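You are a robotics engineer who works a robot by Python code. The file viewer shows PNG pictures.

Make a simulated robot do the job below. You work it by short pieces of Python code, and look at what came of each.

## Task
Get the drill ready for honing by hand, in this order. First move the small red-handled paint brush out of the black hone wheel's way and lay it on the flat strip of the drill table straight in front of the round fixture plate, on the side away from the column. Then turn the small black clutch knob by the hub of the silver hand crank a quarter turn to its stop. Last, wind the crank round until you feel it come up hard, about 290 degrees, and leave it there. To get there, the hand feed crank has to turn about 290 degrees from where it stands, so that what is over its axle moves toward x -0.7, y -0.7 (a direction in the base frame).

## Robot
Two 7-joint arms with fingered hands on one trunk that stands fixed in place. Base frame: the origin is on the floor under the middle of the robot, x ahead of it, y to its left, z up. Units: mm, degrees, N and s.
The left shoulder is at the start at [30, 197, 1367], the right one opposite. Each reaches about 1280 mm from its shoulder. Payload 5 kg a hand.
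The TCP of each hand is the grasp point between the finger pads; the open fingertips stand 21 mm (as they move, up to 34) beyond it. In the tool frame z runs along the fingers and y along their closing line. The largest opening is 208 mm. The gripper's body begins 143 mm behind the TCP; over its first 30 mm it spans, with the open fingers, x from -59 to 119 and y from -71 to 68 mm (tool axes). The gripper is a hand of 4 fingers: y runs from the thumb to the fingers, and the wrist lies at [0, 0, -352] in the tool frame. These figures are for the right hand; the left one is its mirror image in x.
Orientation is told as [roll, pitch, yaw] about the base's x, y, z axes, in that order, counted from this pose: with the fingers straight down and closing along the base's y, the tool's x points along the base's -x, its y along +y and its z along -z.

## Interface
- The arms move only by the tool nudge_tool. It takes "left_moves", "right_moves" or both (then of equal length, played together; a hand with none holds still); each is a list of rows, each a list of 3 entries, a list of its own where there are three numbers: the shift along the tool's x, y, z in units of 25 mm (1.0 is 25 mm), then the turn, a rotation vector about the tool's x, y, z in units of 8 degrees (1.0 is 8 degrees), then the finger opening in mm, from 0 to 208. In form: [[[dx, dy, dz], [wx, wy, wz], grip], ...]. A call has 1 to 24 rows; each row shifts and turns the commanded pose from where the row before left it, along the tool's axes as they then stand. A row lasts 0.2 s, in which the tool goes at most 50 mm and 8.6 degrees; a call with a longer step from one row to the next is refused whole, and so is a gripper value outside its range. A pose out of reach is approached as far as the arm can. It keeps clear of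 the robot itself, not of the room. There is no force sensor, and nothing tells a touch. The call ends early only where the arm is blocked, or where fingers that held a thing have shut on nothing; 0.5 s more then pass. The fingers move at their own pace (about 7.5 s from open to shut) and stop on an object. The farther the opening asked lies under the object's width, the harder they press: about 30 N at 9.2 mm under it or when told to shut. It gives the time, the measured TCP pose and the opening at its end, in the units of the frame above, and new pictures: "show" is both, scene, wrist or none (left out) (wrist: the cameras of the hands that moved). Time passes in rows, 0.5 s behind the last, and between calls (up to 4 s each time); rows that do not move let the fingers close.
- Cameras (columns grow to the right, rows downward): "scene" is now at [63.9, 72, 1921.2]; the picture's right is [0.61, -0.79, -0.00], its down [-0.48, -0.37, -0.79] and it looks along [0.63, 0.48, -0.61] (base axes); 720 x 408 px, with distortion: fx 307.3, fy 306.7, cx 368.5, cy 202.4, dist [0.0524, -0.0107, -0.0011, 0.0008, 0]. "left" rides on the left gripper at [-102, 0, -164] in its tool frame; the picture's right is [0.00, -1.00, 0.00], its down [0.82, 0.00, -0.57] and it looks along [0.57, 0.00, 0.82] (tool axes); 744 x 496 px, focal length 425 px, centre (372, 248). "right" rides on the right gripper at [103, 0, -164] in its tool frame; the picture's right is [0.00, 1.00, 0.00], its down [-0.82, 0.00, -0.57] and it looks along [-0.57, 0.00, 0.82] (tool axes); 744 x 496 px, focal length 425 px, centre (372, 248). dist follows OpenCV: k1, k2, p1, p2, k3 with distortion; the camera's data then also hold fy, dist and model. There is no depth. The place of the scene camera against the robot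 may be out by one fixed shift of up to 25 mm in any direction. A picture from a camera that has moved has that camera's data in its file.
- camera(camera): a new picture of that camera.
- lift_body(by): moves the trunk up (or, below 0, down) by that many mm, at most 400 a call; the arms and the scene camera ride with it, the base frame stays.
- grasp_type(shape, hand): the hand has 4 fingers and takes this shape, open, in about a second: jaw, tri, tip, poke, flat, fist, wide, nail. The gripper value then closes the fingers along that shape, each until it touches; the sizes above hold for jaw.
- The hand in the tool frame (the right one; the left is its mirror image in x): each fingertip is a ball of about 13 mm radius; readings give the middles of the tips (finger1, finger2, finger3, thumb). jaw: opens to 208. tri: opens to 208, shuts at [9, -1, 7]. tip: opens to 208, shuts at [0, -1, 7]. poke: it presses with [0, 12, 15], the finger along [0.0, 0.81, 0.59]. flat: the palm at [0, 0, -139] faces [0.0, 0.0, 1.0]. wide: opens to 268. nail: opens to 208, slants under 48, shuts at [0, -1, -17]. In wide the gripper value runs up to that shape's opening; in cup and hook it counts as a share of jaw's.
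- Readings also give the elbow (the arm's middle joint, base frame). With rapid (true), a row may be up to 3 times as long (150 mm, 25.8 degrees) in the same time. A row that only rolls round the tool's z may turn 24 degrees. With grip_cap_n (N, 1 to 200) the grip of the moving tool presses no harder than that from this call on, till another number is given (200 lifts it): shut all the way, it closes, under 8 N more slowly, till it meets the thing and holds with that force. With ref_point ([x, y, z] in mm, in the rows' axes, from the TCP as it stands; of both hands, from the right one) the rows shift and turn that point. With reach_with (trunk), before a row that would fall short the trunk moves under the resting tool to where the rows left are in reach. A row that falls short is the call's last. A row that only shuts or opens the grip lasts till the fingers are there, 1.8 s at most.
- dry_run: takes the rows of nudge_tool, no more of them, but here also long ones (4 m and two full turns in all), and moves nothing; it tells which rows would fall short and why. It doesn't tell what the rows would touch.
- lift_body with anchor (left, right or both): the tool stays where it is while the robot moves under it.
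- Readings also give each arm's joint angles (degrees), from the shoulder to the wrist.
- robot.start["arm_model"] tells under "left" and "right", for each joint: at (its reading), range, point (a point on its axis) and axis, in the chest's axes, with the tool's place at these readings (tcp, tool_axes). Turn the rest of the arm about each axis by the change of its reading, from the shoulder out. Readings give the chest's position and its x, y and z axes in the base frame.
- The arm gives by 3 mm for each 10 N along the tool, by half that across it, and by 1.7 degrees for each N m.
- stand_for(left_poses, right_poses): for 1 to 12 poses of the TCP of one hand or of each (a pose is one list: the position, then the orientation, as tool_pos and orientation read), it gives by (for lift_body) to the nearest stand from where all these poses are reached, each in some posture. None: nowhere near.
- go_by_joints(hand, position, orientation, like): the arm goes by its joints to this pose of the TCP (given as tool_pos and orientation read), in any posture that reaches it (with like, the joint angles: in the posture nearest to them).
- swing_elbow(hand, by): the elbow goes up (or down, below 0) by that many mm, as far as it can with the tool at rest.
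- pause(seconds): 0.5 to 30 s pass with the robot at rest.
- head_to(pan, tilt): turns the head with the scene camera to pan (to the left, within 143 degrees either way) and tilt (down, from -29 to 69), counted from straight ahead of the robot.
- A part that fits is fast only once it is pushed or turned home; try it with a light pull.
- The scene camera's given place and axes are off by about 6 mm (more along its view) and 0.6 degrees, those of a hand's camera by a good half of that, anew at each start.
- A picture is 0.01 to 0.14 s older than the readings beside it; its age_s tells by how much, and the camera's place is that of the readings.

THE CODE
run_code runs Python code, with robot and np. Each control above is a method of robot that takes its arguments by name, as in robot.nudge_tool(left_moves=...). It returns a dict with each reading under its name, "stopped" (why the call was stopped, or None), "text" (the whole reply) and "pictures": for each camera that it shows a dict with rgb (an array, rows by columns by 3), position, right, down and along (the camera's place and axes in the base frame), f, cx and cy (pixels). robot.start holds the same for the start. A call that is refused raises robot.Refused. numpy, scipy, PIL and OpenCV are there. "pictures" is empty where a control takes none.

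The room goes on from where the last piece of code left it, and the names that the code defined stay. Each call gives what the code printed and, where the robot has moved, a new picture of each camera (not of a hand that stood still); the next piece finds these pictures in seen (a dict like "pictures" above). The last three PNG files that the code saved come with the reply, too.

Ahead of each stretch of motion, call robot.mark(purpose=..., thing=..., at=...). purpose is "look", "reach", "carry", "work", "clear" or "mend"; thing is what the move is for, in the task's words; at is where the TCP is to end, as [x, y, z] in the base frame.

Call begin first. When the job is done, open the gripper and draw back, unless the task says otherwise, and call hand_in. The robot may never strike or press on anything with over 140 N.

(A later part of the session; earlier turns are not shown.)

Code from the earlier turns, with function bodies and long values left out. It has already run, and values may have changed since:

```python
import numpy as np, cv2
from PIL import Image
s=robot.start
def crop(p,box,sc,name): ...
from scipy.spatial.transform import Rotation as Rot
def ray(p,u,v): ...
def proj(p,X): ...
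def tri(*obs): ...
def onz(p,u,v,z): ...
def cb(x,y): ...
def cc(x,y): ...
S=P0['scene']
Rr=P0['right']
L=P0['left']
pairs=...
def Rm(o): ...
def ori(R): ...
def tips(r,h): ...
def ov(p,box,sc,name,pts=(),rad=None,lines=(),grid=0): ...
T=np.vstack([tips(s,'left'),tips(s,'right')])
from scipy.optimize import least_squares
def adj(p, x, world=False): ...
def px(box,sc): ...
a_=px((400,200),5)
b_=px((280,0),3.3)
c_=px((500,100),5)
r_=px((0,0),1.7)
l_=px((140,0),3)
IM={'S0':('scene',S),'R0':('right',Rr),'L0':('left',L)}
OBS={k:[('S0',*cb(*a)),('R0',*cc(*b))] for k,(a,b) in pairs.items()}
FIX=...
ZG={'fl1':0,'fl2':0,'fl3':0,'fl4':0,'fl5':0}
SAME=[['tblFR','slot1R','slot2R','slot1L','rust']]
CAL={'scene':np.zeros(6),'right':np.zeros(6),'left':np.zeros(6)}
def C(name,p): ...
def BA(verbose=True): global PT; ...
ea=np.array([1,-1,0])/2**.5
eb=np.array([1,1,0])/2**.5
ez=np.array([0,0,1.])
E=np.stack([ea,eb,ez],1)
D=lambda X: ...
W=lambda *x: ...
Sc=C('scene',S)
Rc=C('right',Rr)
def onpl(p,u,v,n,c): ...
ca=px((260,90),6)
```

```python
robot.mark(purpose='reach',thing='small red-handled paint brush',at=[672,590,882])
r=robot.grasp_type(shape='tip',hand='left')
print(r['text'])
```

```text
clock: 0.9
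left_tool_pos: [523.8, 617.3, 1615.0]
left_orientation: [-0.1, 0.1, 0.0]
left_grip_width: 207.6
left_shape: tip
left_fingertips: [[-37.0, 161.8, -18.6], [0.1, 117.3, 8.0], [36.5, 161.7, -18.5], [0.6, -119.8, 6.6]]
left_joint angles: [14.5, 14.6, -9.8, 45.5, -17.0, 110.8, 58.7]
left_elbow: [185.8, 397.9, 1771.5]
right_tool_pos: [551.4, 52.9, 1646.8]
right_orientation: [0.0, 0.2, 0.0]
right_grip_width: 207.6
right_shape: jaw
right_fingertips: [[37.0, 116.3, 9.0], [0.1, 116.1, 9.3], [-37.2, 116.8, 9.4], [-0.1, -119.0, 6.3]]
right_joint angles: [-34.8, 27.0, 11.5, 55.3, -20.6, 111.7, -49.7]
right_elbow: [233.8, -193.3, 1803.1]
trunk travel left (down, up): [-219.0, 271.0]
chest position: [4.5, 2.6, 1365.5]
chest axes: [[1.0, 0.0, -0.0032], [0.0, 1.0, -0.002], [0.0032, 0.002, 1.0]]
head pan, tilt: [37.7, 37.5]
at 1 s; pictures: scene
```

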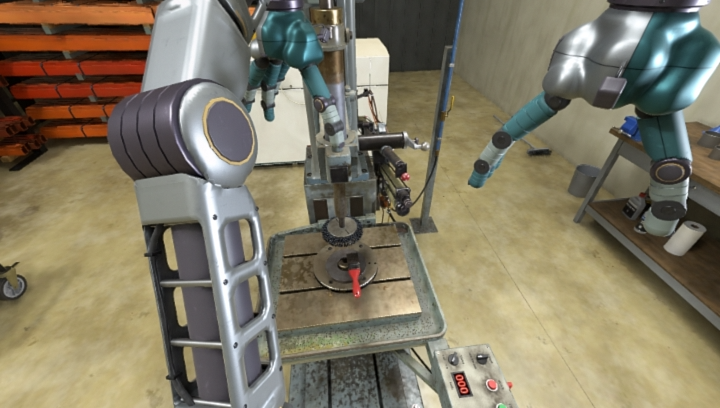

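```python
Lc=C('left',L)
def line2(obs,axis=0):
    # line along drill axis: intersect rays in the other two coords
    idx=[i for i in range(3) if i!=axis];A=np.zeros((2,2));b=np.zeros(2)
    for p,u,v in obs:
        o,d=ray(p,u,v);o=D(o)[idx];d=D(d)[idx];d/=np.linalg.norm(d);M=np.eye(2)-np.outer(d,d);A+=M;b+=M@o
    return np.linalg.solve(A,b)
print('rim',line2([(Sc,*cb(600,886)),(Lc,*l_(800,226)),(Rc,*cc(200,160))]))
print('edge',line2([(Sc,*cb(600,720)),(Lc,*l_(557,303))]), D(onz(Lc,*l_(557,303),818)))
print('back screws',D(onz(Sc,*cb(421,290),849)),D(onz(Sc,*cb(604,275),849)))
AM=s['arm_model']
def FK(h,q,st):
    m=AM[h];R=np.eye(3);t=np.zeros(3);pts=[]
    for i in range(7):
        p=np.array(m['point'][i]);pts.append(R@p+t)
        Ri=Rot.from_rotvec(np.array(m['axis'][i])*np.radians(q[i]-m['at'][i])).as_matrix()
        t=R@(p-Ri@p)+t;R=R@Ri
    Cx=np.array(st['chest axes']).T;c=np.array(st['chest position'])
    return Cx@(R@np.array(m['tcp'])+t)+c, Cx@R@np.array(m['tool_axes']).T, np.array(pts)@Cx.T+c
def IK(h,p,R,q0,st,w=.02):
    rg=np.array(AM[h]['range']);q0=np.clip(q0,rg[:,0]+.01,rg[:,1]-.01)
    def f(q):
        a,B,_=FK(h,q,st);return np.r_[a-p,5*np.degrees(Rot.from_matrix(B@R.T).as_rotvec()),w*(q-q0)]
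    o=least_squares(f,q0,bounds=(rg[:,0],rg[:,1]));return o.x,np.linalg.norm(o.fun[:6])
print(FK('left',r['left_joint angles'],r)[0])
def frame(z,y):
    z=W(z);z/=np.linalg.norm(z);y=W(y);y-=z*(y@z);y/=np.linalg.norm(y);return np.stack([np.cross(y,z),y,z],1)
sd=lambda x:np.sin(np.radians(x));cd=lambda x:np.cos(np.radians(x))
Rz=lambda d:Rot.from_euler('z',d,degrees=True).as_matrix()
def pose(st,h='left'): return np.array(st[h+'_tool_pos'],float),Rm(st[h+'_orientation'])
def rows(p0,poses,grip):
    out=[];p,R=p0
    g=np.broadcast_to(grip,(len(poses),))
    for (p1,R1),gi in zip(poses,g):
        out.append([list(map(float,R.T@(p1-p)/25)),list(map(float,np.degrees(Rot.from_matrix(R.T@R1).as_rotvec())/8)),float(gi)]);p,R=p1,R1
    return out
def slerp(A,B,t): return A@Rot.from_rotvec(Rot.from_matrix(A.T@B).as_rotvec()*t).as_matrix()
def lin(P,Q,n): return [(P[0]+(Q[0]-P[0])*t,slerp(P[1],Q[1],t)) for t in np.arange(1,n+1)/n]
def track(poses,q,st,h='left',every=1):
    for i,(p,R) in enumerate(poses):
        q,e=IK(h,p,R,np.array(q,float),st)
        if i%every==every-1 or i==len(poses)-1:
            pts=FK(h,q,st)[2];print(i,D(p),q,round(e,1),'el',D(pts[3]),'wr',D(pts[5]))
    return q
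tilt=25
Rpick=frame((0,sd(tilt),-cd(tilt)),(1,0,0))
Ppick=(W(58,893,883),Rpick)
PA=(W(-20,810,840),Rz(-90)@Rpick)
path=lin(pose(r),Ppick,8)+lin(Ppick,PA,6)
track(path,r['left_joint angles'],r)
print(robot.dry_run(left_moves=rows(pose(r),path,80))['text'])
```

```text
rim [664.9 775.2]
edge [758.6 804.6] [-260.9  760.3  818. ]
back screws [ -40.1 1123.   849. ] [ 106.8 1119.5  849. ]
[ 519.3  613.7 1619.7]
0 [ -50.6  817.6 1523.5] [ 14.5  11.6  -8.2  64.  -20.8  95.6  47.5] 0.0 el [-162.7  392.3 1785.5] wr [ -29.6  806.1 1874.8]
1 [ -35.1  828.4 1432. ] [ 15.1  11.   -6.9  77.9 -25.   82.   36.8] 0.0 el [-166.   388.4 1787.2] wr [   2.4  799.  1780.9]
2 [ -19.6  839.2 1340.5] [ 16.2  12.4  -5.9  88.7 -29.8  68.7  26.8] 0.0 el [-160.8  398.4 1782.2] wr [  28.4  788.  1685.5]
3 [  -4.1  849.9 1249. ] [ 17.6  15.7  -5.3  97.1 -36.2  55.5  18.3] 0.0 el [-148.9  420.6 1769.8] wr [  47.5  775.1 1589.2]
4 [  11.5  860.7 1157.5] [ 19.1  20.9  -5.5 103.2 -45.   42.8  12. ] 0.0 el [-130.6  453.3 1747.7] wr [  59.5  762.3 1492.1]
5 [  27.   871.5 1066. ] [ 19.4  27.9  -7.9 106.7 -57.3  30.7   9. ] 0.0 el [-103.5  492.7 1713.8] wr [  64.5  751.7 1395. ]
6 [ 42.5 882.2 974.5] [ 17.6  36.9 -13.9 107.2 -75.1  18.9  12.4] 0.0 el [ -61.2  531.8 1666.6] wr [  63.6  745.2 1298.1]
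7 [ 58. 893. 883.] [  26.7   45.6   -6.2  104.6 -108.6   18.1   26.1] 0.0 el [ -71.4  581.3 1594. ] wr [  58.1  744.2 1202.1]
8 [ 45.  879.2 875.8] [  36.7   43.8    0.9  107.7 -126.8   14.9   23.5] 0.0 el [-131.5  586.1 1589.3] wr [   6.6  735.4 1195. ]
9 [ 32.  865.3 868.7] [  45.4   43.2    6.2  108.5 -139.6    9.4   16.4] 0.0 el [-182.3  585.7 1580.9] wr [ -42.3  736.4 1187.8]
10 [ 19.  851.5 861.5] [  52.    43.3    9.4  107.3 -149.1    1.7    7.4] 0.0 el [-219.7  583.2 1571.1] wr [ -86.1  746.2 1180.6]
11 [  6.  837.7 854.3] [  56.3   44.1   10.8  104.3 -156.9   -7.4   -1.7] 0.0 el [-244.   581.8 1559.9] wr [-122.8  763.2 1173.5]
12 [ -7.  823.8 847.2] [  58.8   45.5   11.4  100.1 -163.9  -16.9  -10.6] 0.0 el [-258.3  583.2 1546.5] wr [-150.7  785.2 1166.3]
13 [-20. 810. 840.] [  57.1   47.     7.6   95.3 -164.   -26.7  -24.3] 0.0 el [-249.8  590.2 1536.1] wr [-168.8  809.9 1159.1]
every row is in reach
left fingertips at the last pose, as now bent (base frame): [[414.0, 501.0, 842.0], [477.0, 502.0, 834.0], [461.0, 454.0, 873.0], [644.0, 670.0, 837.0]]
at 1 s; pictures: scene
```

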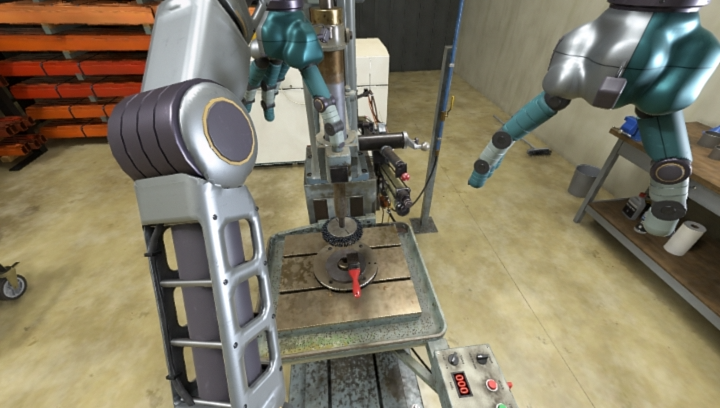

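```python
def ease(n,k=2):
    v=np.ones(n)
    for i in range(min(k,n//2)): v[i]=v[-1-i]=(i+1)/(k+1)
    return np.cumsum(v)/v.sum()
def bez(ps,t):
    ps=list(ps)
    while len(ps)>1: ps=[(a[0]+(b[0]-a[0])*t,slerp(a[1],b[1],t)) for a,b in zip(ps,ps[1:])]
    return ps[0]
def curve(ps,vmax=42,wmax=8,k=2,fn=None):
    fn=fn or (lambda t:bez(ps,t))
    ts=np.linspace(0,1,201);Q=[fn(t) for t in ts]
    c=np.r_[0,np.cumsum([max(np.linalg.norm(b[0]-a[0])/vmax,np.degrees(Rot.from_matrix(a[1].T@b[1]).magnitude())/wmax,1e-9) for a,b in zip(Q,Q[1:])])]
    n=int(np.ceil(c[-1]))+k
    return [fn(np.interp(e*c[-1],c,ts)) for e in ease(n,k)]
def brief(r,h='left'):
    p,R=pose(r,h)
    with np.printoptions(precision=3):
        print('stopped',r['stopped'],'t',r['clock'],'tcp(abz)',D(p).round(1),'z',D(R[:,2]),'y',D(R[:,1]),'grip',r[h+'_grip_width'])
    print(' tips',r[h+'_fingertips'],'q',r[h+'_joint angles'],'elbow',D(r[h+'_elbow']),'chest',r['chest position'])
def Rtilt(t): return frame((0,sd(t),-cd(t)),(1,0,0))
P=pose(r)
V=(W(60,715,1260),Rtilt(40))
path=curve([P,(W(-10,690,1480),slerp(P[1],V[1],.5)),V])
print(len(path));track(path,r['left_joint angles'],r,every=3)
rw=rows(P,path,70)
d=robot.dry_run(left_moves=rw);print(d['text'])
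if 'every row is in reach' in d['text']:
    r=robot.nudge_tool(left_moves=rw,show='both');brief(r);CMD=V;r1=r
```

```text
20
2 [ -53.5  782.7 1584. ] [ 10.7   8.8  -7.2  61.4 -24.1 102.2  51.5] 0.0 el [-168.8  370.7 1796.1] wr [ -23.5  766.6 1934.4]
5 [ -33.9  752.9 1533.4] [  6.7   2.   -3.4  81.1 -33.3  91.3  41.9] 0.0 el [-197.8  323.9 1811.7] wr [  30.4  699.2 1875.4]
8 [ -13.5  731.  1478.2] [  4.   -2.6  -0.8  98.  -41.7  80.6  32.7] 0.0 el [-220.3  293.1 1817.3] wr [  67.5  630.7 1805.8]
11 [   7.7  717.  1418.3] [  2.2  -5.4   0.5 112.9 -50.8  69.   24.3] 0.0 el [-235.1  275.2 1818.7] wr [  85.3  568.4 1727.9]
14 [  29.6  710.9 1353.6] [  1.7  -6.1   0.3 125.8 -62.6  56.3  17.6] 0.0 el [-239.2  271.1 1818.6] wr [  84.2  520.1 1644.4]
17 [  52.3  712.7 1284.2] [  3.3  -3.8  -1.6 136.  -81.2  43.1  15.3] 0.0 el [-227.2  286.1 1817.7] wr [  67.9  492.4 1558.5]
19 [  60.  715. 1260.] [  4.3  -2.2  -2.7 138.6 -90.1  39.1  16.4] 0.0 el [-218.9  296.8 1816.5] wr [  60.1  488.7 1529.7]
every row is in reach
left fingertips at the last pose, as now bent (base frame): [[633.0, 320.0, 1252.0], [633.0, 384.0, 1256.0], [673.0, 360.0, 1299.0], [464.0, 550.0, 1257.0]]
stopped stopped in row 17 (left hand): the arm was blocked; the commanded pose is now the measured one t 4.8 tcp(abz) [  20.5  725.4 1360.2] z [-0.108  0.567 -0.817] y [0.726 0.606 0.325] grip 69.2
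 tips [[-37.6, 164.4, -18.9], [0.4, 47.6, 8.1], [37.2, 164.6, -20.0], [0.0, -49.4, 6.4]] q [3.0, -9.2, -1.6, 126.8, -63.1, 51.8, 28.7] elbow [-256.3  251.4 1816.2] chest [3.5, -3.0, 1365.0]
at 5 s; pictures: scene, right, left
```

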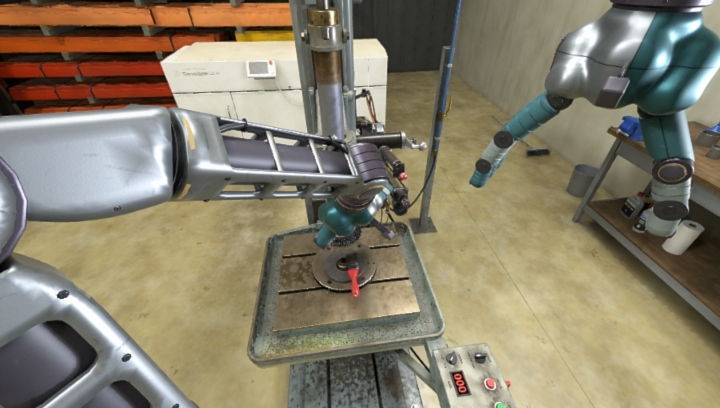

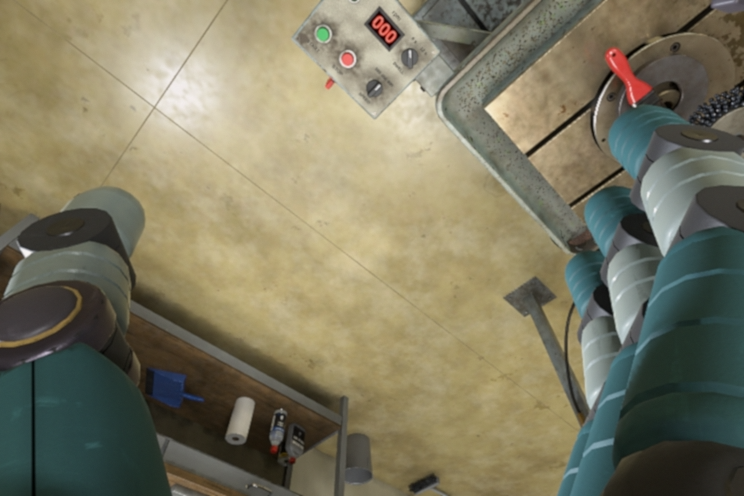

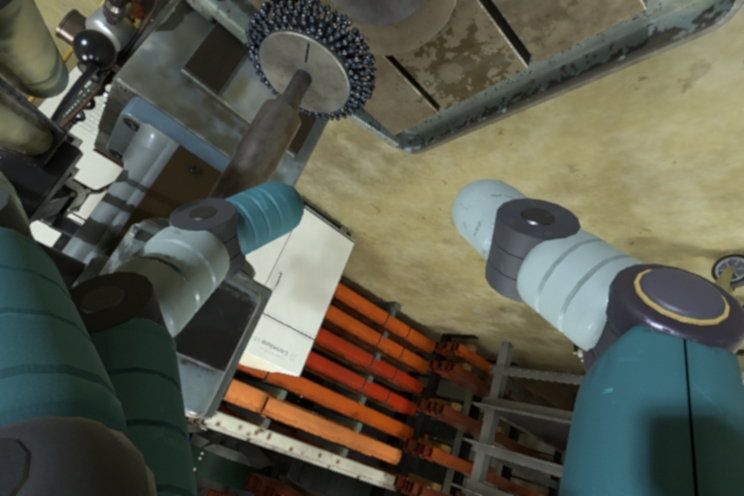

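```python
print(r['text'])
for i in range(12,20): print(i+1,D(path[i][0]),np.degrees(Rot.from_matrix(path[i][1].T@pose(r)[1]).as_rotvec()))
print(D(tips(r,'left')))
S1=seen['scene'];L1=seen['left'];R1=seen['right']
print(D(L1['position']),D(S1['position']))
X,e=tri((Sc,*ca(475,510)),(C('left',L1),205,325));print('block',D(X),e)
X,e=tri((Sc,*cb(493,160)),(C('left',L1),303,76));print('wheel',D(X),e)
X,e=tri((Sc,*ca(855,715)),(C('left',L1),94,47));print('blk ball',D(X),e)
ov(S1,(280,100,450,280),6,'a.png')
Image.fromarray(L1['rgb']).rotate(180).resize((1488,992),Image.BICUBIC).save('b.png')
```

```text
clock: 4.8
left_tool_pos: [527.4, 498.4, 1360.2]
left_orientation: [21.7, 28.5, -84.4]
left_grip_width: 69.2
left_shape: tip
left_fingertips: [[-37.6, 164.4, -18.9], [0.4, 47.6, 8.1], [37.2, 164.6, -20.0], [0.0, -49.4, 6.4]]
left_joint angles: [3.0, -9.2, -1.6, 126.8, -63.1, 51.8, 28.7]
left_elbow: [-3.4, 359.0, 1816.2]
right_tool_pos: [551.9, 50.5, 1646.9]
right_orientation: [0.2, 0.2, -0.1]
right_grip_width: 207.6
right_shape: jaw
right_fingertips: [[37.0, 116.3, 9.0], [0.1, 116.1, 9.3], [-37.2, 116.8, 9.4], [-0.1, -119.0, 6.3]]
right_joint angles: [-34.8, 27.1, 11.5, 55.1, -20.4, 111.7, -49.7]
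right_elbow: [234.1, -194.3, 1797.7]
left joints allow a turn about the tool's z of: [200.0, -140.0]
trunk travel left (down, up): [-220.0, 270.0]
chest position: [3.5, -3.0, 1365.0]
chest axes: [[1.0, -0.0017, -0.0031], [0.0017, 1.0, 0.0003], [0.0031, -0.0003, 1.0]]
head pan, tilt: [37.7, 37.5]
stopped in row 17 (left hand): the arm was blocked; the commanded pose is now the measured one
13 [  14.9  714.1 1397.2] [-8.4  0.7  0.2]
14 [  22.2  712.1 1375.7] [-5.8  0.2 -7. ]
15 [  29.6  710.9 1353.6] [ -3.1  -0.4 -14.2]
16 [  37.1  710.6 1331. ] [ -0.4  -0.9 -21.3]
17 [  44.6  711.2 1307.8] [  2.3  -1.5 -28.5]
18 [  52.3  712.7 1284.2] [  5.1  -2.1 -35.6]
19 [  57.4  714.1 1268.1] [  6.9  -2.4 -40.4]
20 [  60.  715. 1260.] [  7.9  -2.6 -42.7]
[[ 167.4  793.3 1411.1]
 [  53.9  759.  1369.2]
 [ 116.9  834.5 1447.8]
 [ -16.1  699.  1338.9]]
[ 106.7  576.2 1444. ] [  -1.2   92.1 1921.3]
block [  22.6  889.4 1410.4] [0.4, 0.4]
wheel [  22.6 1026.3 1069.5] [0.3, 0.3]
blk ball [ 172.6  764.2 1350.5] [26.6, 26.6]
at 5 s; pictures: a.png, b.png
```

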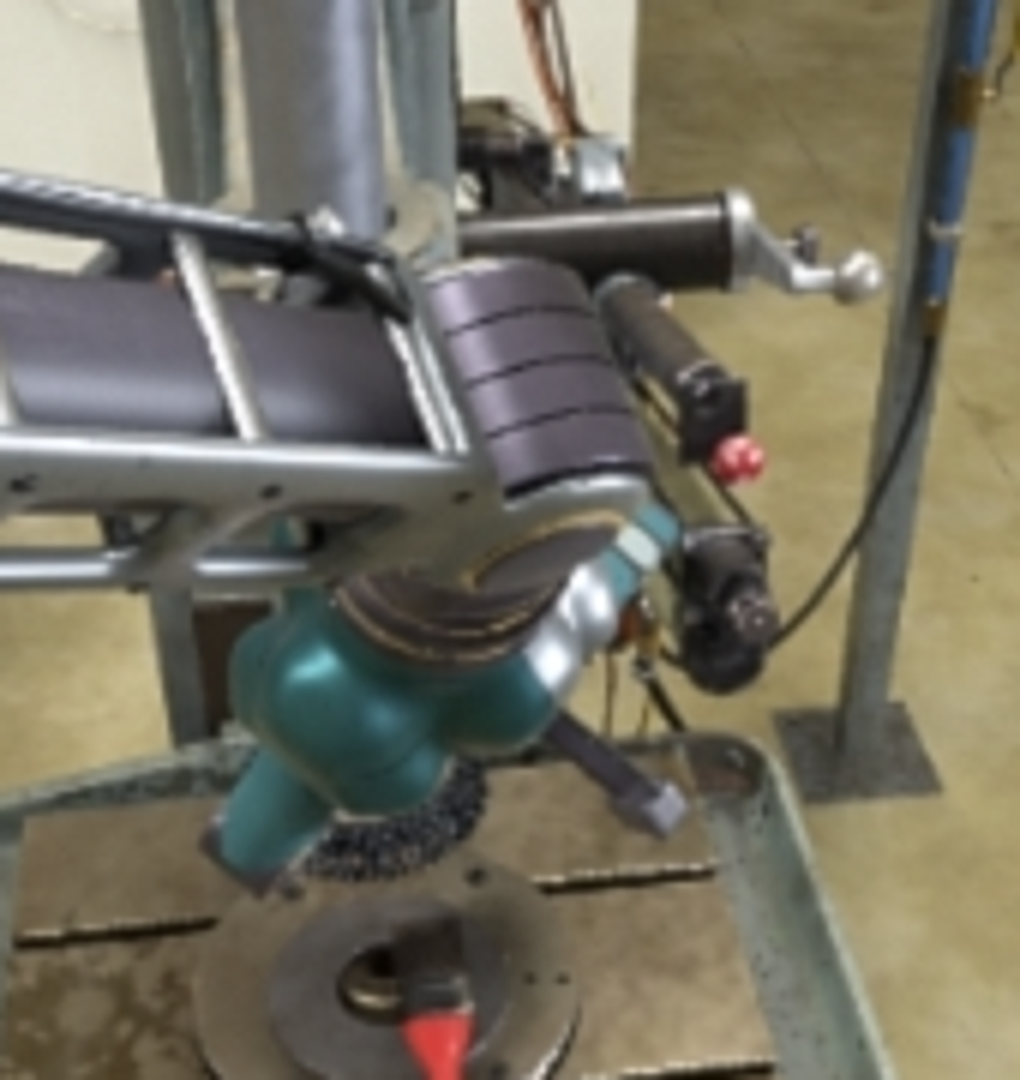

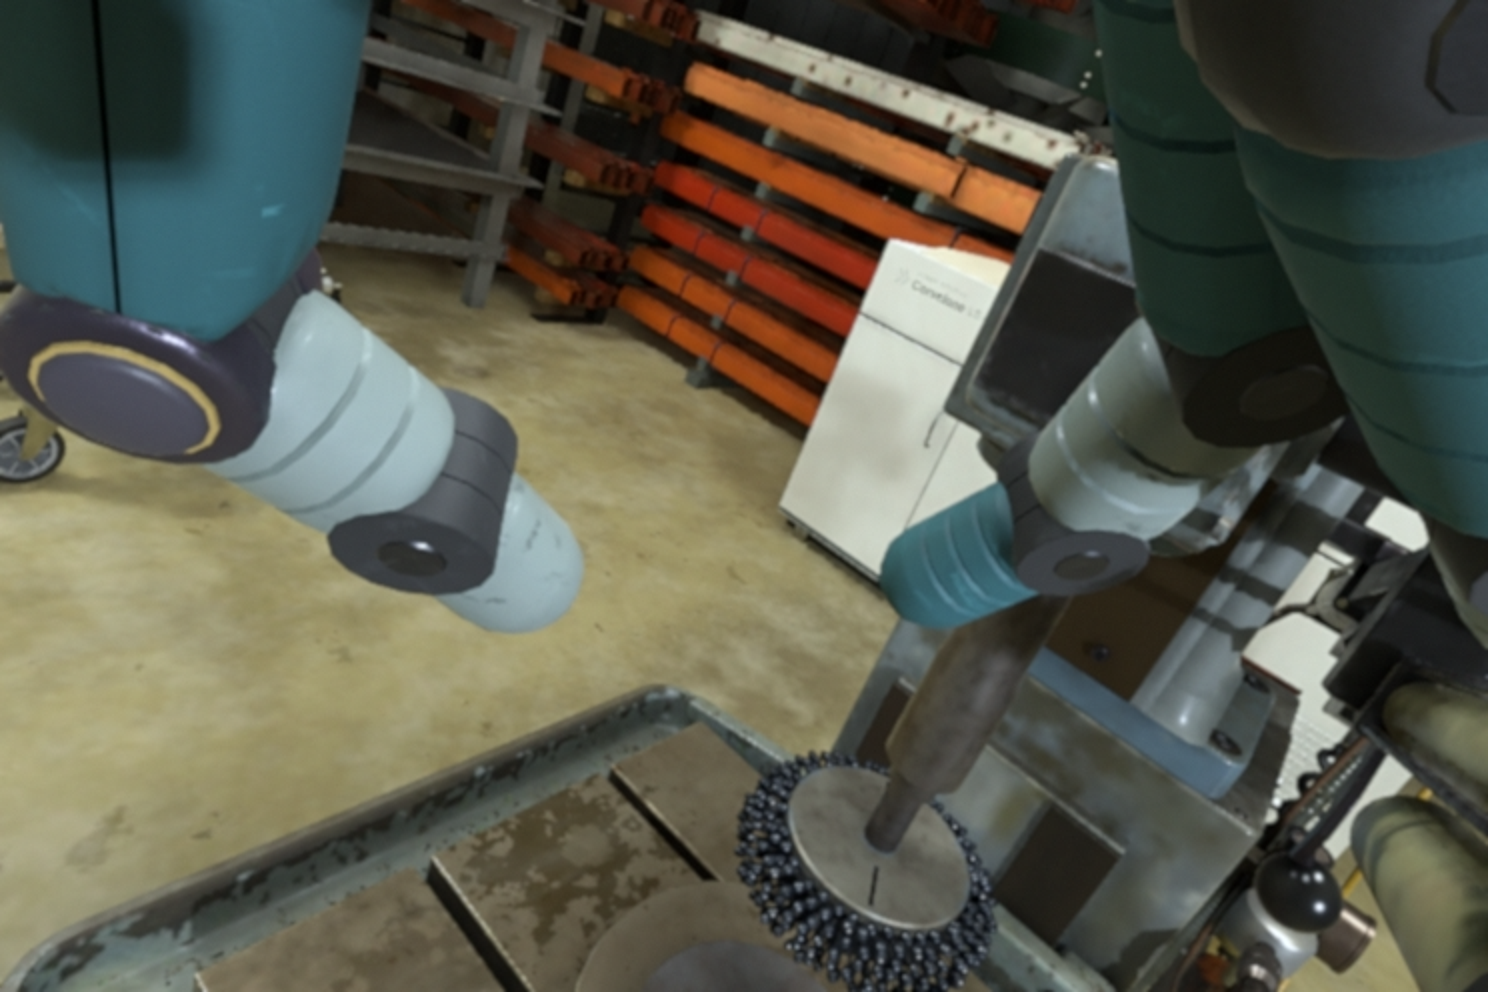

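```python
L1c=C('left',L1);S1c=C('scene',S1)
lr=lambda x,y:(743-(x/2-.5),495-(y/2-.5))
for n,a,b in [('valve ball',(738,612),(1297,890)),('screw',(627,484),(1225,742)),('basecorner',(652,535),(1222,797)),('screw2',(603,381),(1253,680)),('pedcorner',(698,540),(1253,833))]:
    X,e=tri((Sc,*ca(*a)),(L1c,*lr(*b)));print(n,D(X),e)
for n,q in [('up far',(755,365)),('up near',(850,480)),('red',(873,520)),('low far',(735,460)),('low near',(860,620)),('low tip',(890,682)),('blk',(855,715))]:
    print(n,[D(onpl(Sc,*ca(*q),ea,a)) for a in (170,185,200,215,230)])
for n,q in [('y1',(1400,700)),('y2',(1385,825)),('y2n',(1480,950))]:
    print(n,[D(onpl(L1c,*lr(*q),ea,a)) for a in (170,185,200,215,230)])
ov(S,(350,110,430,225),10,'a.png',tips(r,'left'),13,grid=10)
ov(S1c,(350,110,430,225),10,'b.png',tips(r,'left'),13,grid=10)
im=(255*(L1['rgb'][:300,:250]/255.)**.6).astype(np.uint8)
Image.fromarray(im).rotate(180).resize((1000,1200),Image.BICUBIC).save('c.png')
```

```text
valve ball [ 210.7 1107.9 1169.2] [5.3, 5.3]
screw [ 166.9 1413.7 1090.8] [2.6, 2.6]
basecorner [ 185.4 1379.3 1059.7] [4.2, 4.2]
screw2 [ 166.5 1588.9 1094.5] [2.8, 2.8]
pedcorner [ 224.  1391.  1042.5] [1.0, 1.0]
up far [array([ 170. ,  904.9, 1475.3]), array([ 185. ,  980. , 1434.1]), array([ 200. , 1055.1, 1392.9]), array([ 215. , 1130.2, 1351.7]), array([ 230. , 1205.3, 1310.5])]
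up near [array([ 170. ,  699.5, 1532.7]), array([ 185. ,  756. , 1496.8]), array([ 200. ,  812.5, 1460.8]), array([ 215. ,  868.9, 1424.8]), array([ 230. ,  925.4, 1388.8])]
red [array([ 170. ,  660.5, 1538.6]), array([ 185. ,  713.4, 1503.2]), array([ 200. ,  766.4, 1467.7]), array([ 215. ,  819.3, 1432.3]), array([ 230. ,  872.2, 1396.8])]
low far [array([ 170. ,  951.2, 1391.1]), array([ 185. , 1030.5, 1342.3]), array([ 200. , 1109.8, 1293.5]), array([ 215. , 1189.1, 1244.7]), array([ 230. , 1268.4, 1195.9])]
low near [array([ 170. ,  666.6, 1486.2]), array([ 185. ,  720.1, 1446. ]), array([ 200. ,  773.6, 1405.8]), array([ 215. ,  827.1, 1365.6]), array([ 230. ,  880.6, 1325.4])]
low tip [array([ 170. ,  616.9, 1492.7]), array([ 185. ,  665.9, 1453. ]), array([ 200. ,  714.9, 1413.4]), array([ 215. ,  763.9, 1373.8]), array([ 230. ,  812.8, 1334.2])]
blk [array([ 170. ,  661.7, 1440.2]), array([ 185. ,  714.7, 1395.9]), array([ 200. ,  767.8, 1351.5]), array([ 215. ,  820.8, 1307.1]), array([ 230. ,  873.9, 1262.8])]
y1 [array([ 170. ,  950.9, 1337.2]), array([ 185. , 1039.7, 1311.8]), array([ 200. , 1128.4, 1286.4]), array([ 215. , 1217.1, 1261. ]), array([ 230. , 1305.9, 1235.6])]
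y2 [array([ 170. ,  858.8, 1330.2]), array([ 185. ,  925.7, 1303.2]), array([ 200. ,  992.6, 1276.2]), array([ 215. , 1059.5, 1249.1]), array([ 230. , 1126.4, 1222.1])]
y2n [array([ 170. ,  762.6, 1358.6]), array([ 185. ,  806.7, 1338.3]), array([ 200. ,  850.8, 1318. ]), array([ 215. ,  894.9, 1297.7]), array([ 230. ,  939. , 1277.5])]
at 5 s; pictures: a.png, b.png, c.png
```

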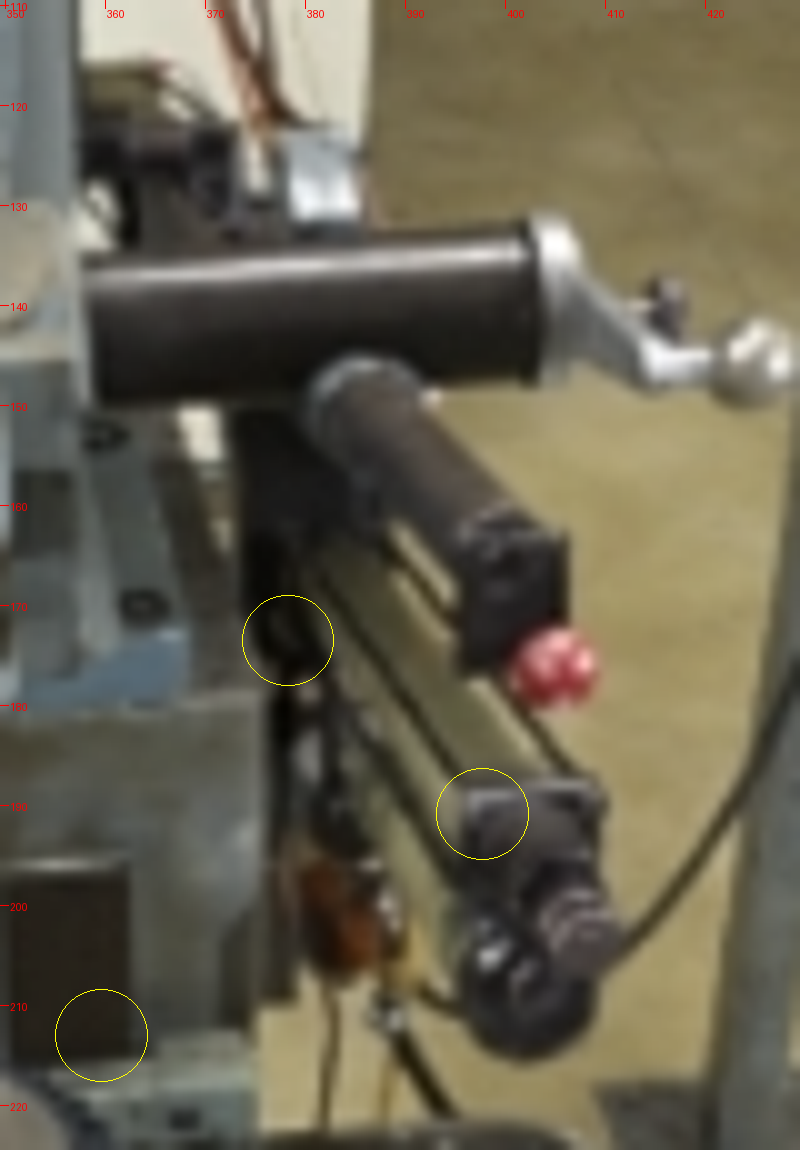

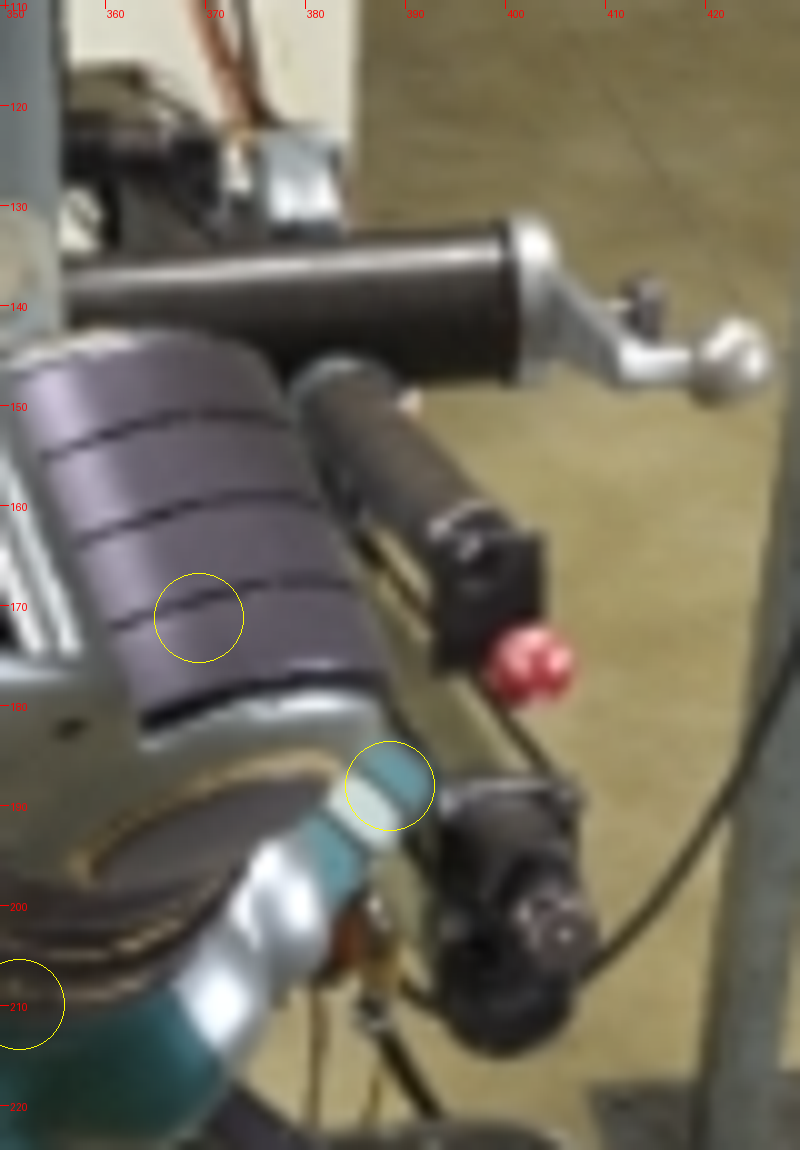

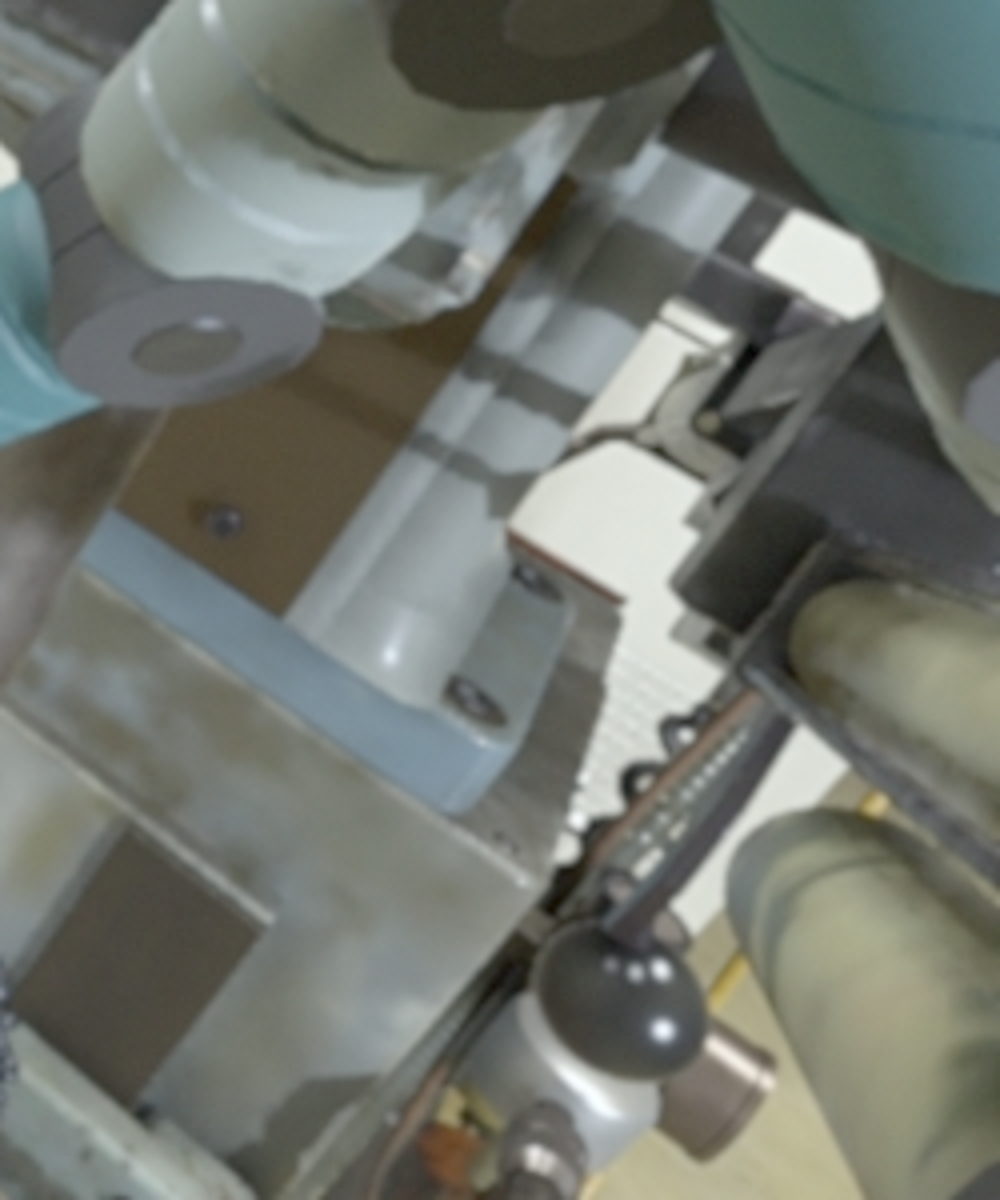

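```python
def seg(P,a,b):
    a=np.array(a,float);b=np.array(b,float);t=np.clip((P-a)@(b-a)/max((b-a)@(b-a),1e-9),0,1);return np.linalg.norm(P-a-t[:,None]*(b-a),axis=1)
def cap(a,b,r): return lambda P:seg(P,a,b)-r
def box(lo,hi):
    lo=np.array(lo,float);hi=np.array(hi,float)
    def f(P):
        q=np.maximum(lo-P,P-hi);return np.linalg.norm(np.maximum(q,0),axis=1)+np.minimum(q.max(1),0)
    return f
def cyl(c,ax,r,lo,hi):
    idx=[i for i in range(3) if i!=ax]
    def f(P):
        q=np.stack([np.linalg.norm(P[:,idx]-np.array(c),axis=1)-r,np.maximum(lo-P[:,ax],P[:,ax]-hi)],1);return np.linalg.norm(np.maximum(q,0),axis=1)+np.minimum(q.max(1),0)
    return f
ENV={'upcyl':cap((200,766,1468),(200,1100,1380),28),'midcyl':cap((200,715,1415),(200,1130,1286),28),'lowcyl':cap((200,768,1351),(200,995,1276),28),
'valve':cap((210,1108,1169),(210,1200,1120),45),'wheel':cyl((23,1024),2,88,1025,1075),'spindle':cyl((23,1024),2,25,1070,1400),'block':box((-15,885,1375),(60,1100,1490)),'quill':cyl((23,1024),2,70,1350,1950),
'table':box((-262,752,700),(312,1300,818)),'plate':cyl((23,1022),2,146,800,850),'disc':cyl((25,995),2,93,800,872),'tray':box((-350,655,650),(400,1400,795)),'ctrl':box((300,300,700),(505,585,880))}
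def handpts(g,shape='tip'):
    H=[]
    def chain(ps,rad):
        for a,b in zip(ps,ps[1:]):
            for t in np.linspace(0,1,5): H.append([*(np.array(a)*(1-t)+np.array(b)*t),rad])
    y=g/2+13
    for x in (-37,0,37):
        if x==0 or shape=='jaw' or (shape=='tri' and x==-37): chain([(x,y,8),(x,y*.75+28,-18),(x,y*.45+52,-65),(x,48,-139)],14)
        else: chain([(x,163,-19),(x,105,-80),(x,48,-139)],14)
    chain([(0,-y-2,6),(0,-y*.75-30,-20),(0,-y*.45-52,-62),(0,-48,-139)],16)
    for x in (-28,28):
        for yy in (-35,35): chain([(x,yy,-170),(x*.6,yy*.6,-215)],35)
    chain([(0,0,-230),(0,0,-352)],52)
    chain([(-50,0,-200),(-104,0,-166)],18)
    return np.array(H)
def clear(poses,g,st,shape='tip',skip=(),every=1,arm=True):
    q=np.array(st['left_joint angles'],float);gs=np.broadcast_to(g,(len(poses),))
    for i,(p,R) in enumerate(poses):
        H=handpts(gs[i],shape);Pw=D(p+H[:,:3]@R.T);rad=H[:,3]
        q,e=IK('left',p,R,q,st);J=D(FK('left',q,st)[2])
        A=np.array([J[3]+(J[5]-J[3])*t for t in np.linspace(0,1,10)])
        res=[]
        for k,f in ENV.items():
            if k in skip: continue
            d=f(Pw)-rad;j=d.argmin();res.append((round(d[j]),k,tuple(int(v) for v in H[j,:3])))
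            if arm: res.append((round((f(A)-65).min()),k,'arm'))
        if i%every==0 or i==len(poses)-1: print(i,D(p),'q',q.round(),round(e),sorted(res,key=lambda z:z[0])[:2])
P=pose(r)
Rpick=Rtilt(22)
PRE=(W(58,893,883)-Rpick[:,2]*95,Rpick)
path=curve([P,(W(-50,700,1345),P[1]),(W(-50,690,1150),slerp(P[1],Rpick,.5)),(PRE[0]-Rpick[:,2]*100,Rpick),PRE],vmax=36)
clear(path,60,r)
```

```text
0 [  10.2  721.6 1356.3] q [  4.  -9.  -2. 127. -64.  51.  28.] 0 [(4, 'midcyl', (-37, 163, -19)), (27, 'upcyl', (-37, 163, -19))]
1 [  -6.   715.6 1340.8] q [  4. -10.  -4. 130. -65.  48.  27.] 0 [(17, 'midcyl', (-37, 163, -19)), (29, 'lowcyl', (-37, 163, -19))]
2 [ -19.4  712.  1308.9] q [  6. -10.  -6. 133. -67.  44.  25.] 0 [(25, 'lowcyl', (-37, 163, -19)), (38, 'midcyl', (-37, 163, -19))]
3 [ -24.   713.6 1274.2] q [  7.  -8.  -8. 134. -70.  39.  23.] 0 [(35, 'lowcyl', (-37, 163, -19)), (65, 'midcyl', (-37, 163, -19))]
4 [ -23.   719.3 1239.6] q [  9.  -5. -10. 135. -74.  35.  22.] 0 [(57, 'lowcyl', (-37, 163, -19)), (81, 'midcyl', (37, 163, -19))]
5 [ -18.1  728.2 1206.1] q [ 10.  -1. -11. 135. -77.  31.  20.] 0 [(65, 'lowcyl', (37, 163, -19)), (98, 'midcyl', (37, 163, -19))]
6 [ -10.4  739.7 1173.9] q [ 11.   4. -12. 133. -80.  27.  19.] 0 [(80, 'lowcyl', (37, 163, -19)), (120, 'midcyl', (37, 148, -34))]
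7 [  -0.7  753.6 1143.2] q [ 12.   9. -13. 131. -82.  24.  17.] 0 [(100, 'lowcyl', (37, 148, -34)), (135, 'midcyl', (19, 24, -203))]
8 [  10.3  769.2 1113.8] q [ 14.  13. -13. 128. -83.  22.  14.] 0 [(116, 'lowcyl', (37, 119, -64)), (118, 'midcyl', 'arm')]
9 [  22.   786.3 1085.5] q [ 15.  18. -13. 125. -82.  20.  10.] 0 [(99, 'midcyl', 'arm'), (111, 'midcyl', (0, 0, -321))]
10 [  33.9  804.5 1058. ] q [ 16.  23. -12. 121. -81.  19.   6.] 0 [(83, 'midcyl', 'arm'), (97, 'midcyl', (0, 0, -352))]
11 [  45.   823.2 1030.5] q [ 18.  27. -11. 117. -79.  18.   2.] 0 [(75, 'midcyl', 'arm'), (82, 'lowcyl', 'arm')]
12 [  54.   841.6 1002. ] q [ 20.  31. -10. 113. -78.  18.  -2.] 0 [(66, 'lowcyl', 'arm'), (76, 'midcyl', 'arm')]
13 [ 57.5 852.7 981.7] q [ 20.  34. -10. 111. -78.  17.  -2.] 0 [(63, 'lowcyl', 'arm'), (76, 'lowcyl', (0, 0, -352))]
14 [ 58.  857.4 971.1] q [ 20.  35. -11. 110. -79.  16.  -1.] 0 [(64, 'lowcyl', 'arm'), (78, 'lowcyl', (0, 0, -352))]
at 5 s; pictures: none, as the robot has not moved
```

```python
def go(path,g,show='both',**kw):
    global r,CMD
    rw=rows(CMD,path,g)
    d=robot.dry_run(left_moves=rw)
    if 'every row is in reach' not in d['text']:
        print(d['text']);return False
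    r=robot.nudge_tool(left_moves=rw,show=show,**kw);brief(r)
    CMD=path[-1] if not r['stopped'] else pose(r)
    return not r['stopped']
CMD=pose(r)
path=curve([P,(W(-65,700,1350),P[1]),(W(-55,690,1150),slerp(P[1],Rpick,.5)),(PRE[0]-Rpick[:,2]*100,Rpick),PRE],vmax=36)
robot.mark(purpose='reach',thing='small red-handled paint brush',at=list(W(58,893,883)))
go(path,56);r2=r
```

```text
stopped None t 9.1 tcp(abz) [ 41.9 854.1 968.9] z [-0.019  0.371 -0.928] y [ 0.999 -0.038 -0.036] grip 55.1
 tips [[-37.6, 164.4, -18.9], [-0.1, 39.4, 8.4], [36.7, 164.4, -19.7], [-0.2, -43.0, 5.4]] q [17.7, 34.5, -14.1, 112.1, -80.7, 15.9, -1.5] elbow [ -74.3  522.6 1681.9] chest [4.1, 2.4, 1364.4]
at 9 s; pictures: scene, right, left
```

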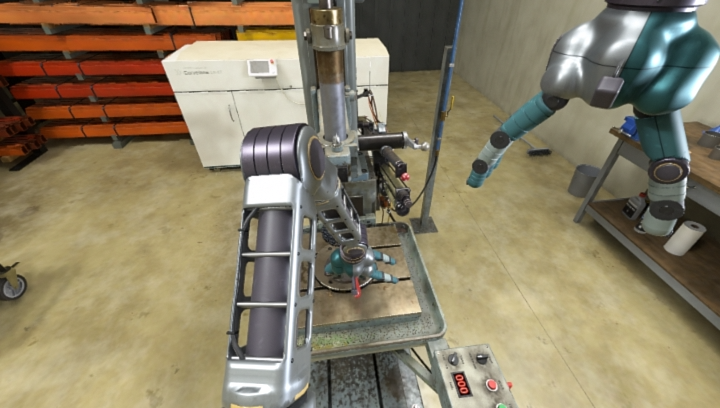

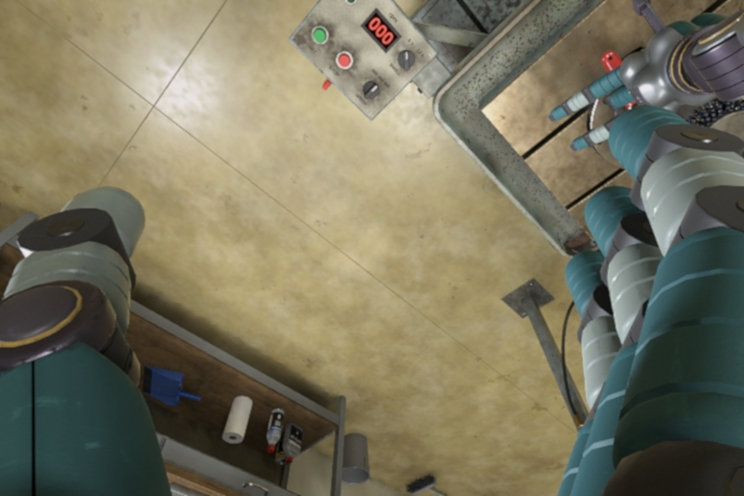

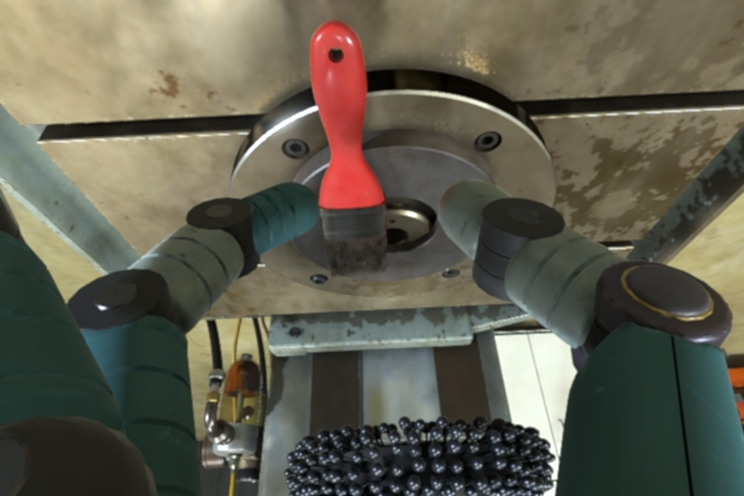

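```python
CMD=pose(r)
L2=r['pictures']['left'];S2=r['pictures']['scene']
ov(L2,(240,0,560,300),4,'a.png',grid=20)
ov(L2,(0,40,260,170),4,'b.png',grid=20)
ov(Rr,(580,30,700,130),10,'c.png',grid=10)
```

```text
at 9 s; pictures: a.png, b.png, c.png
```

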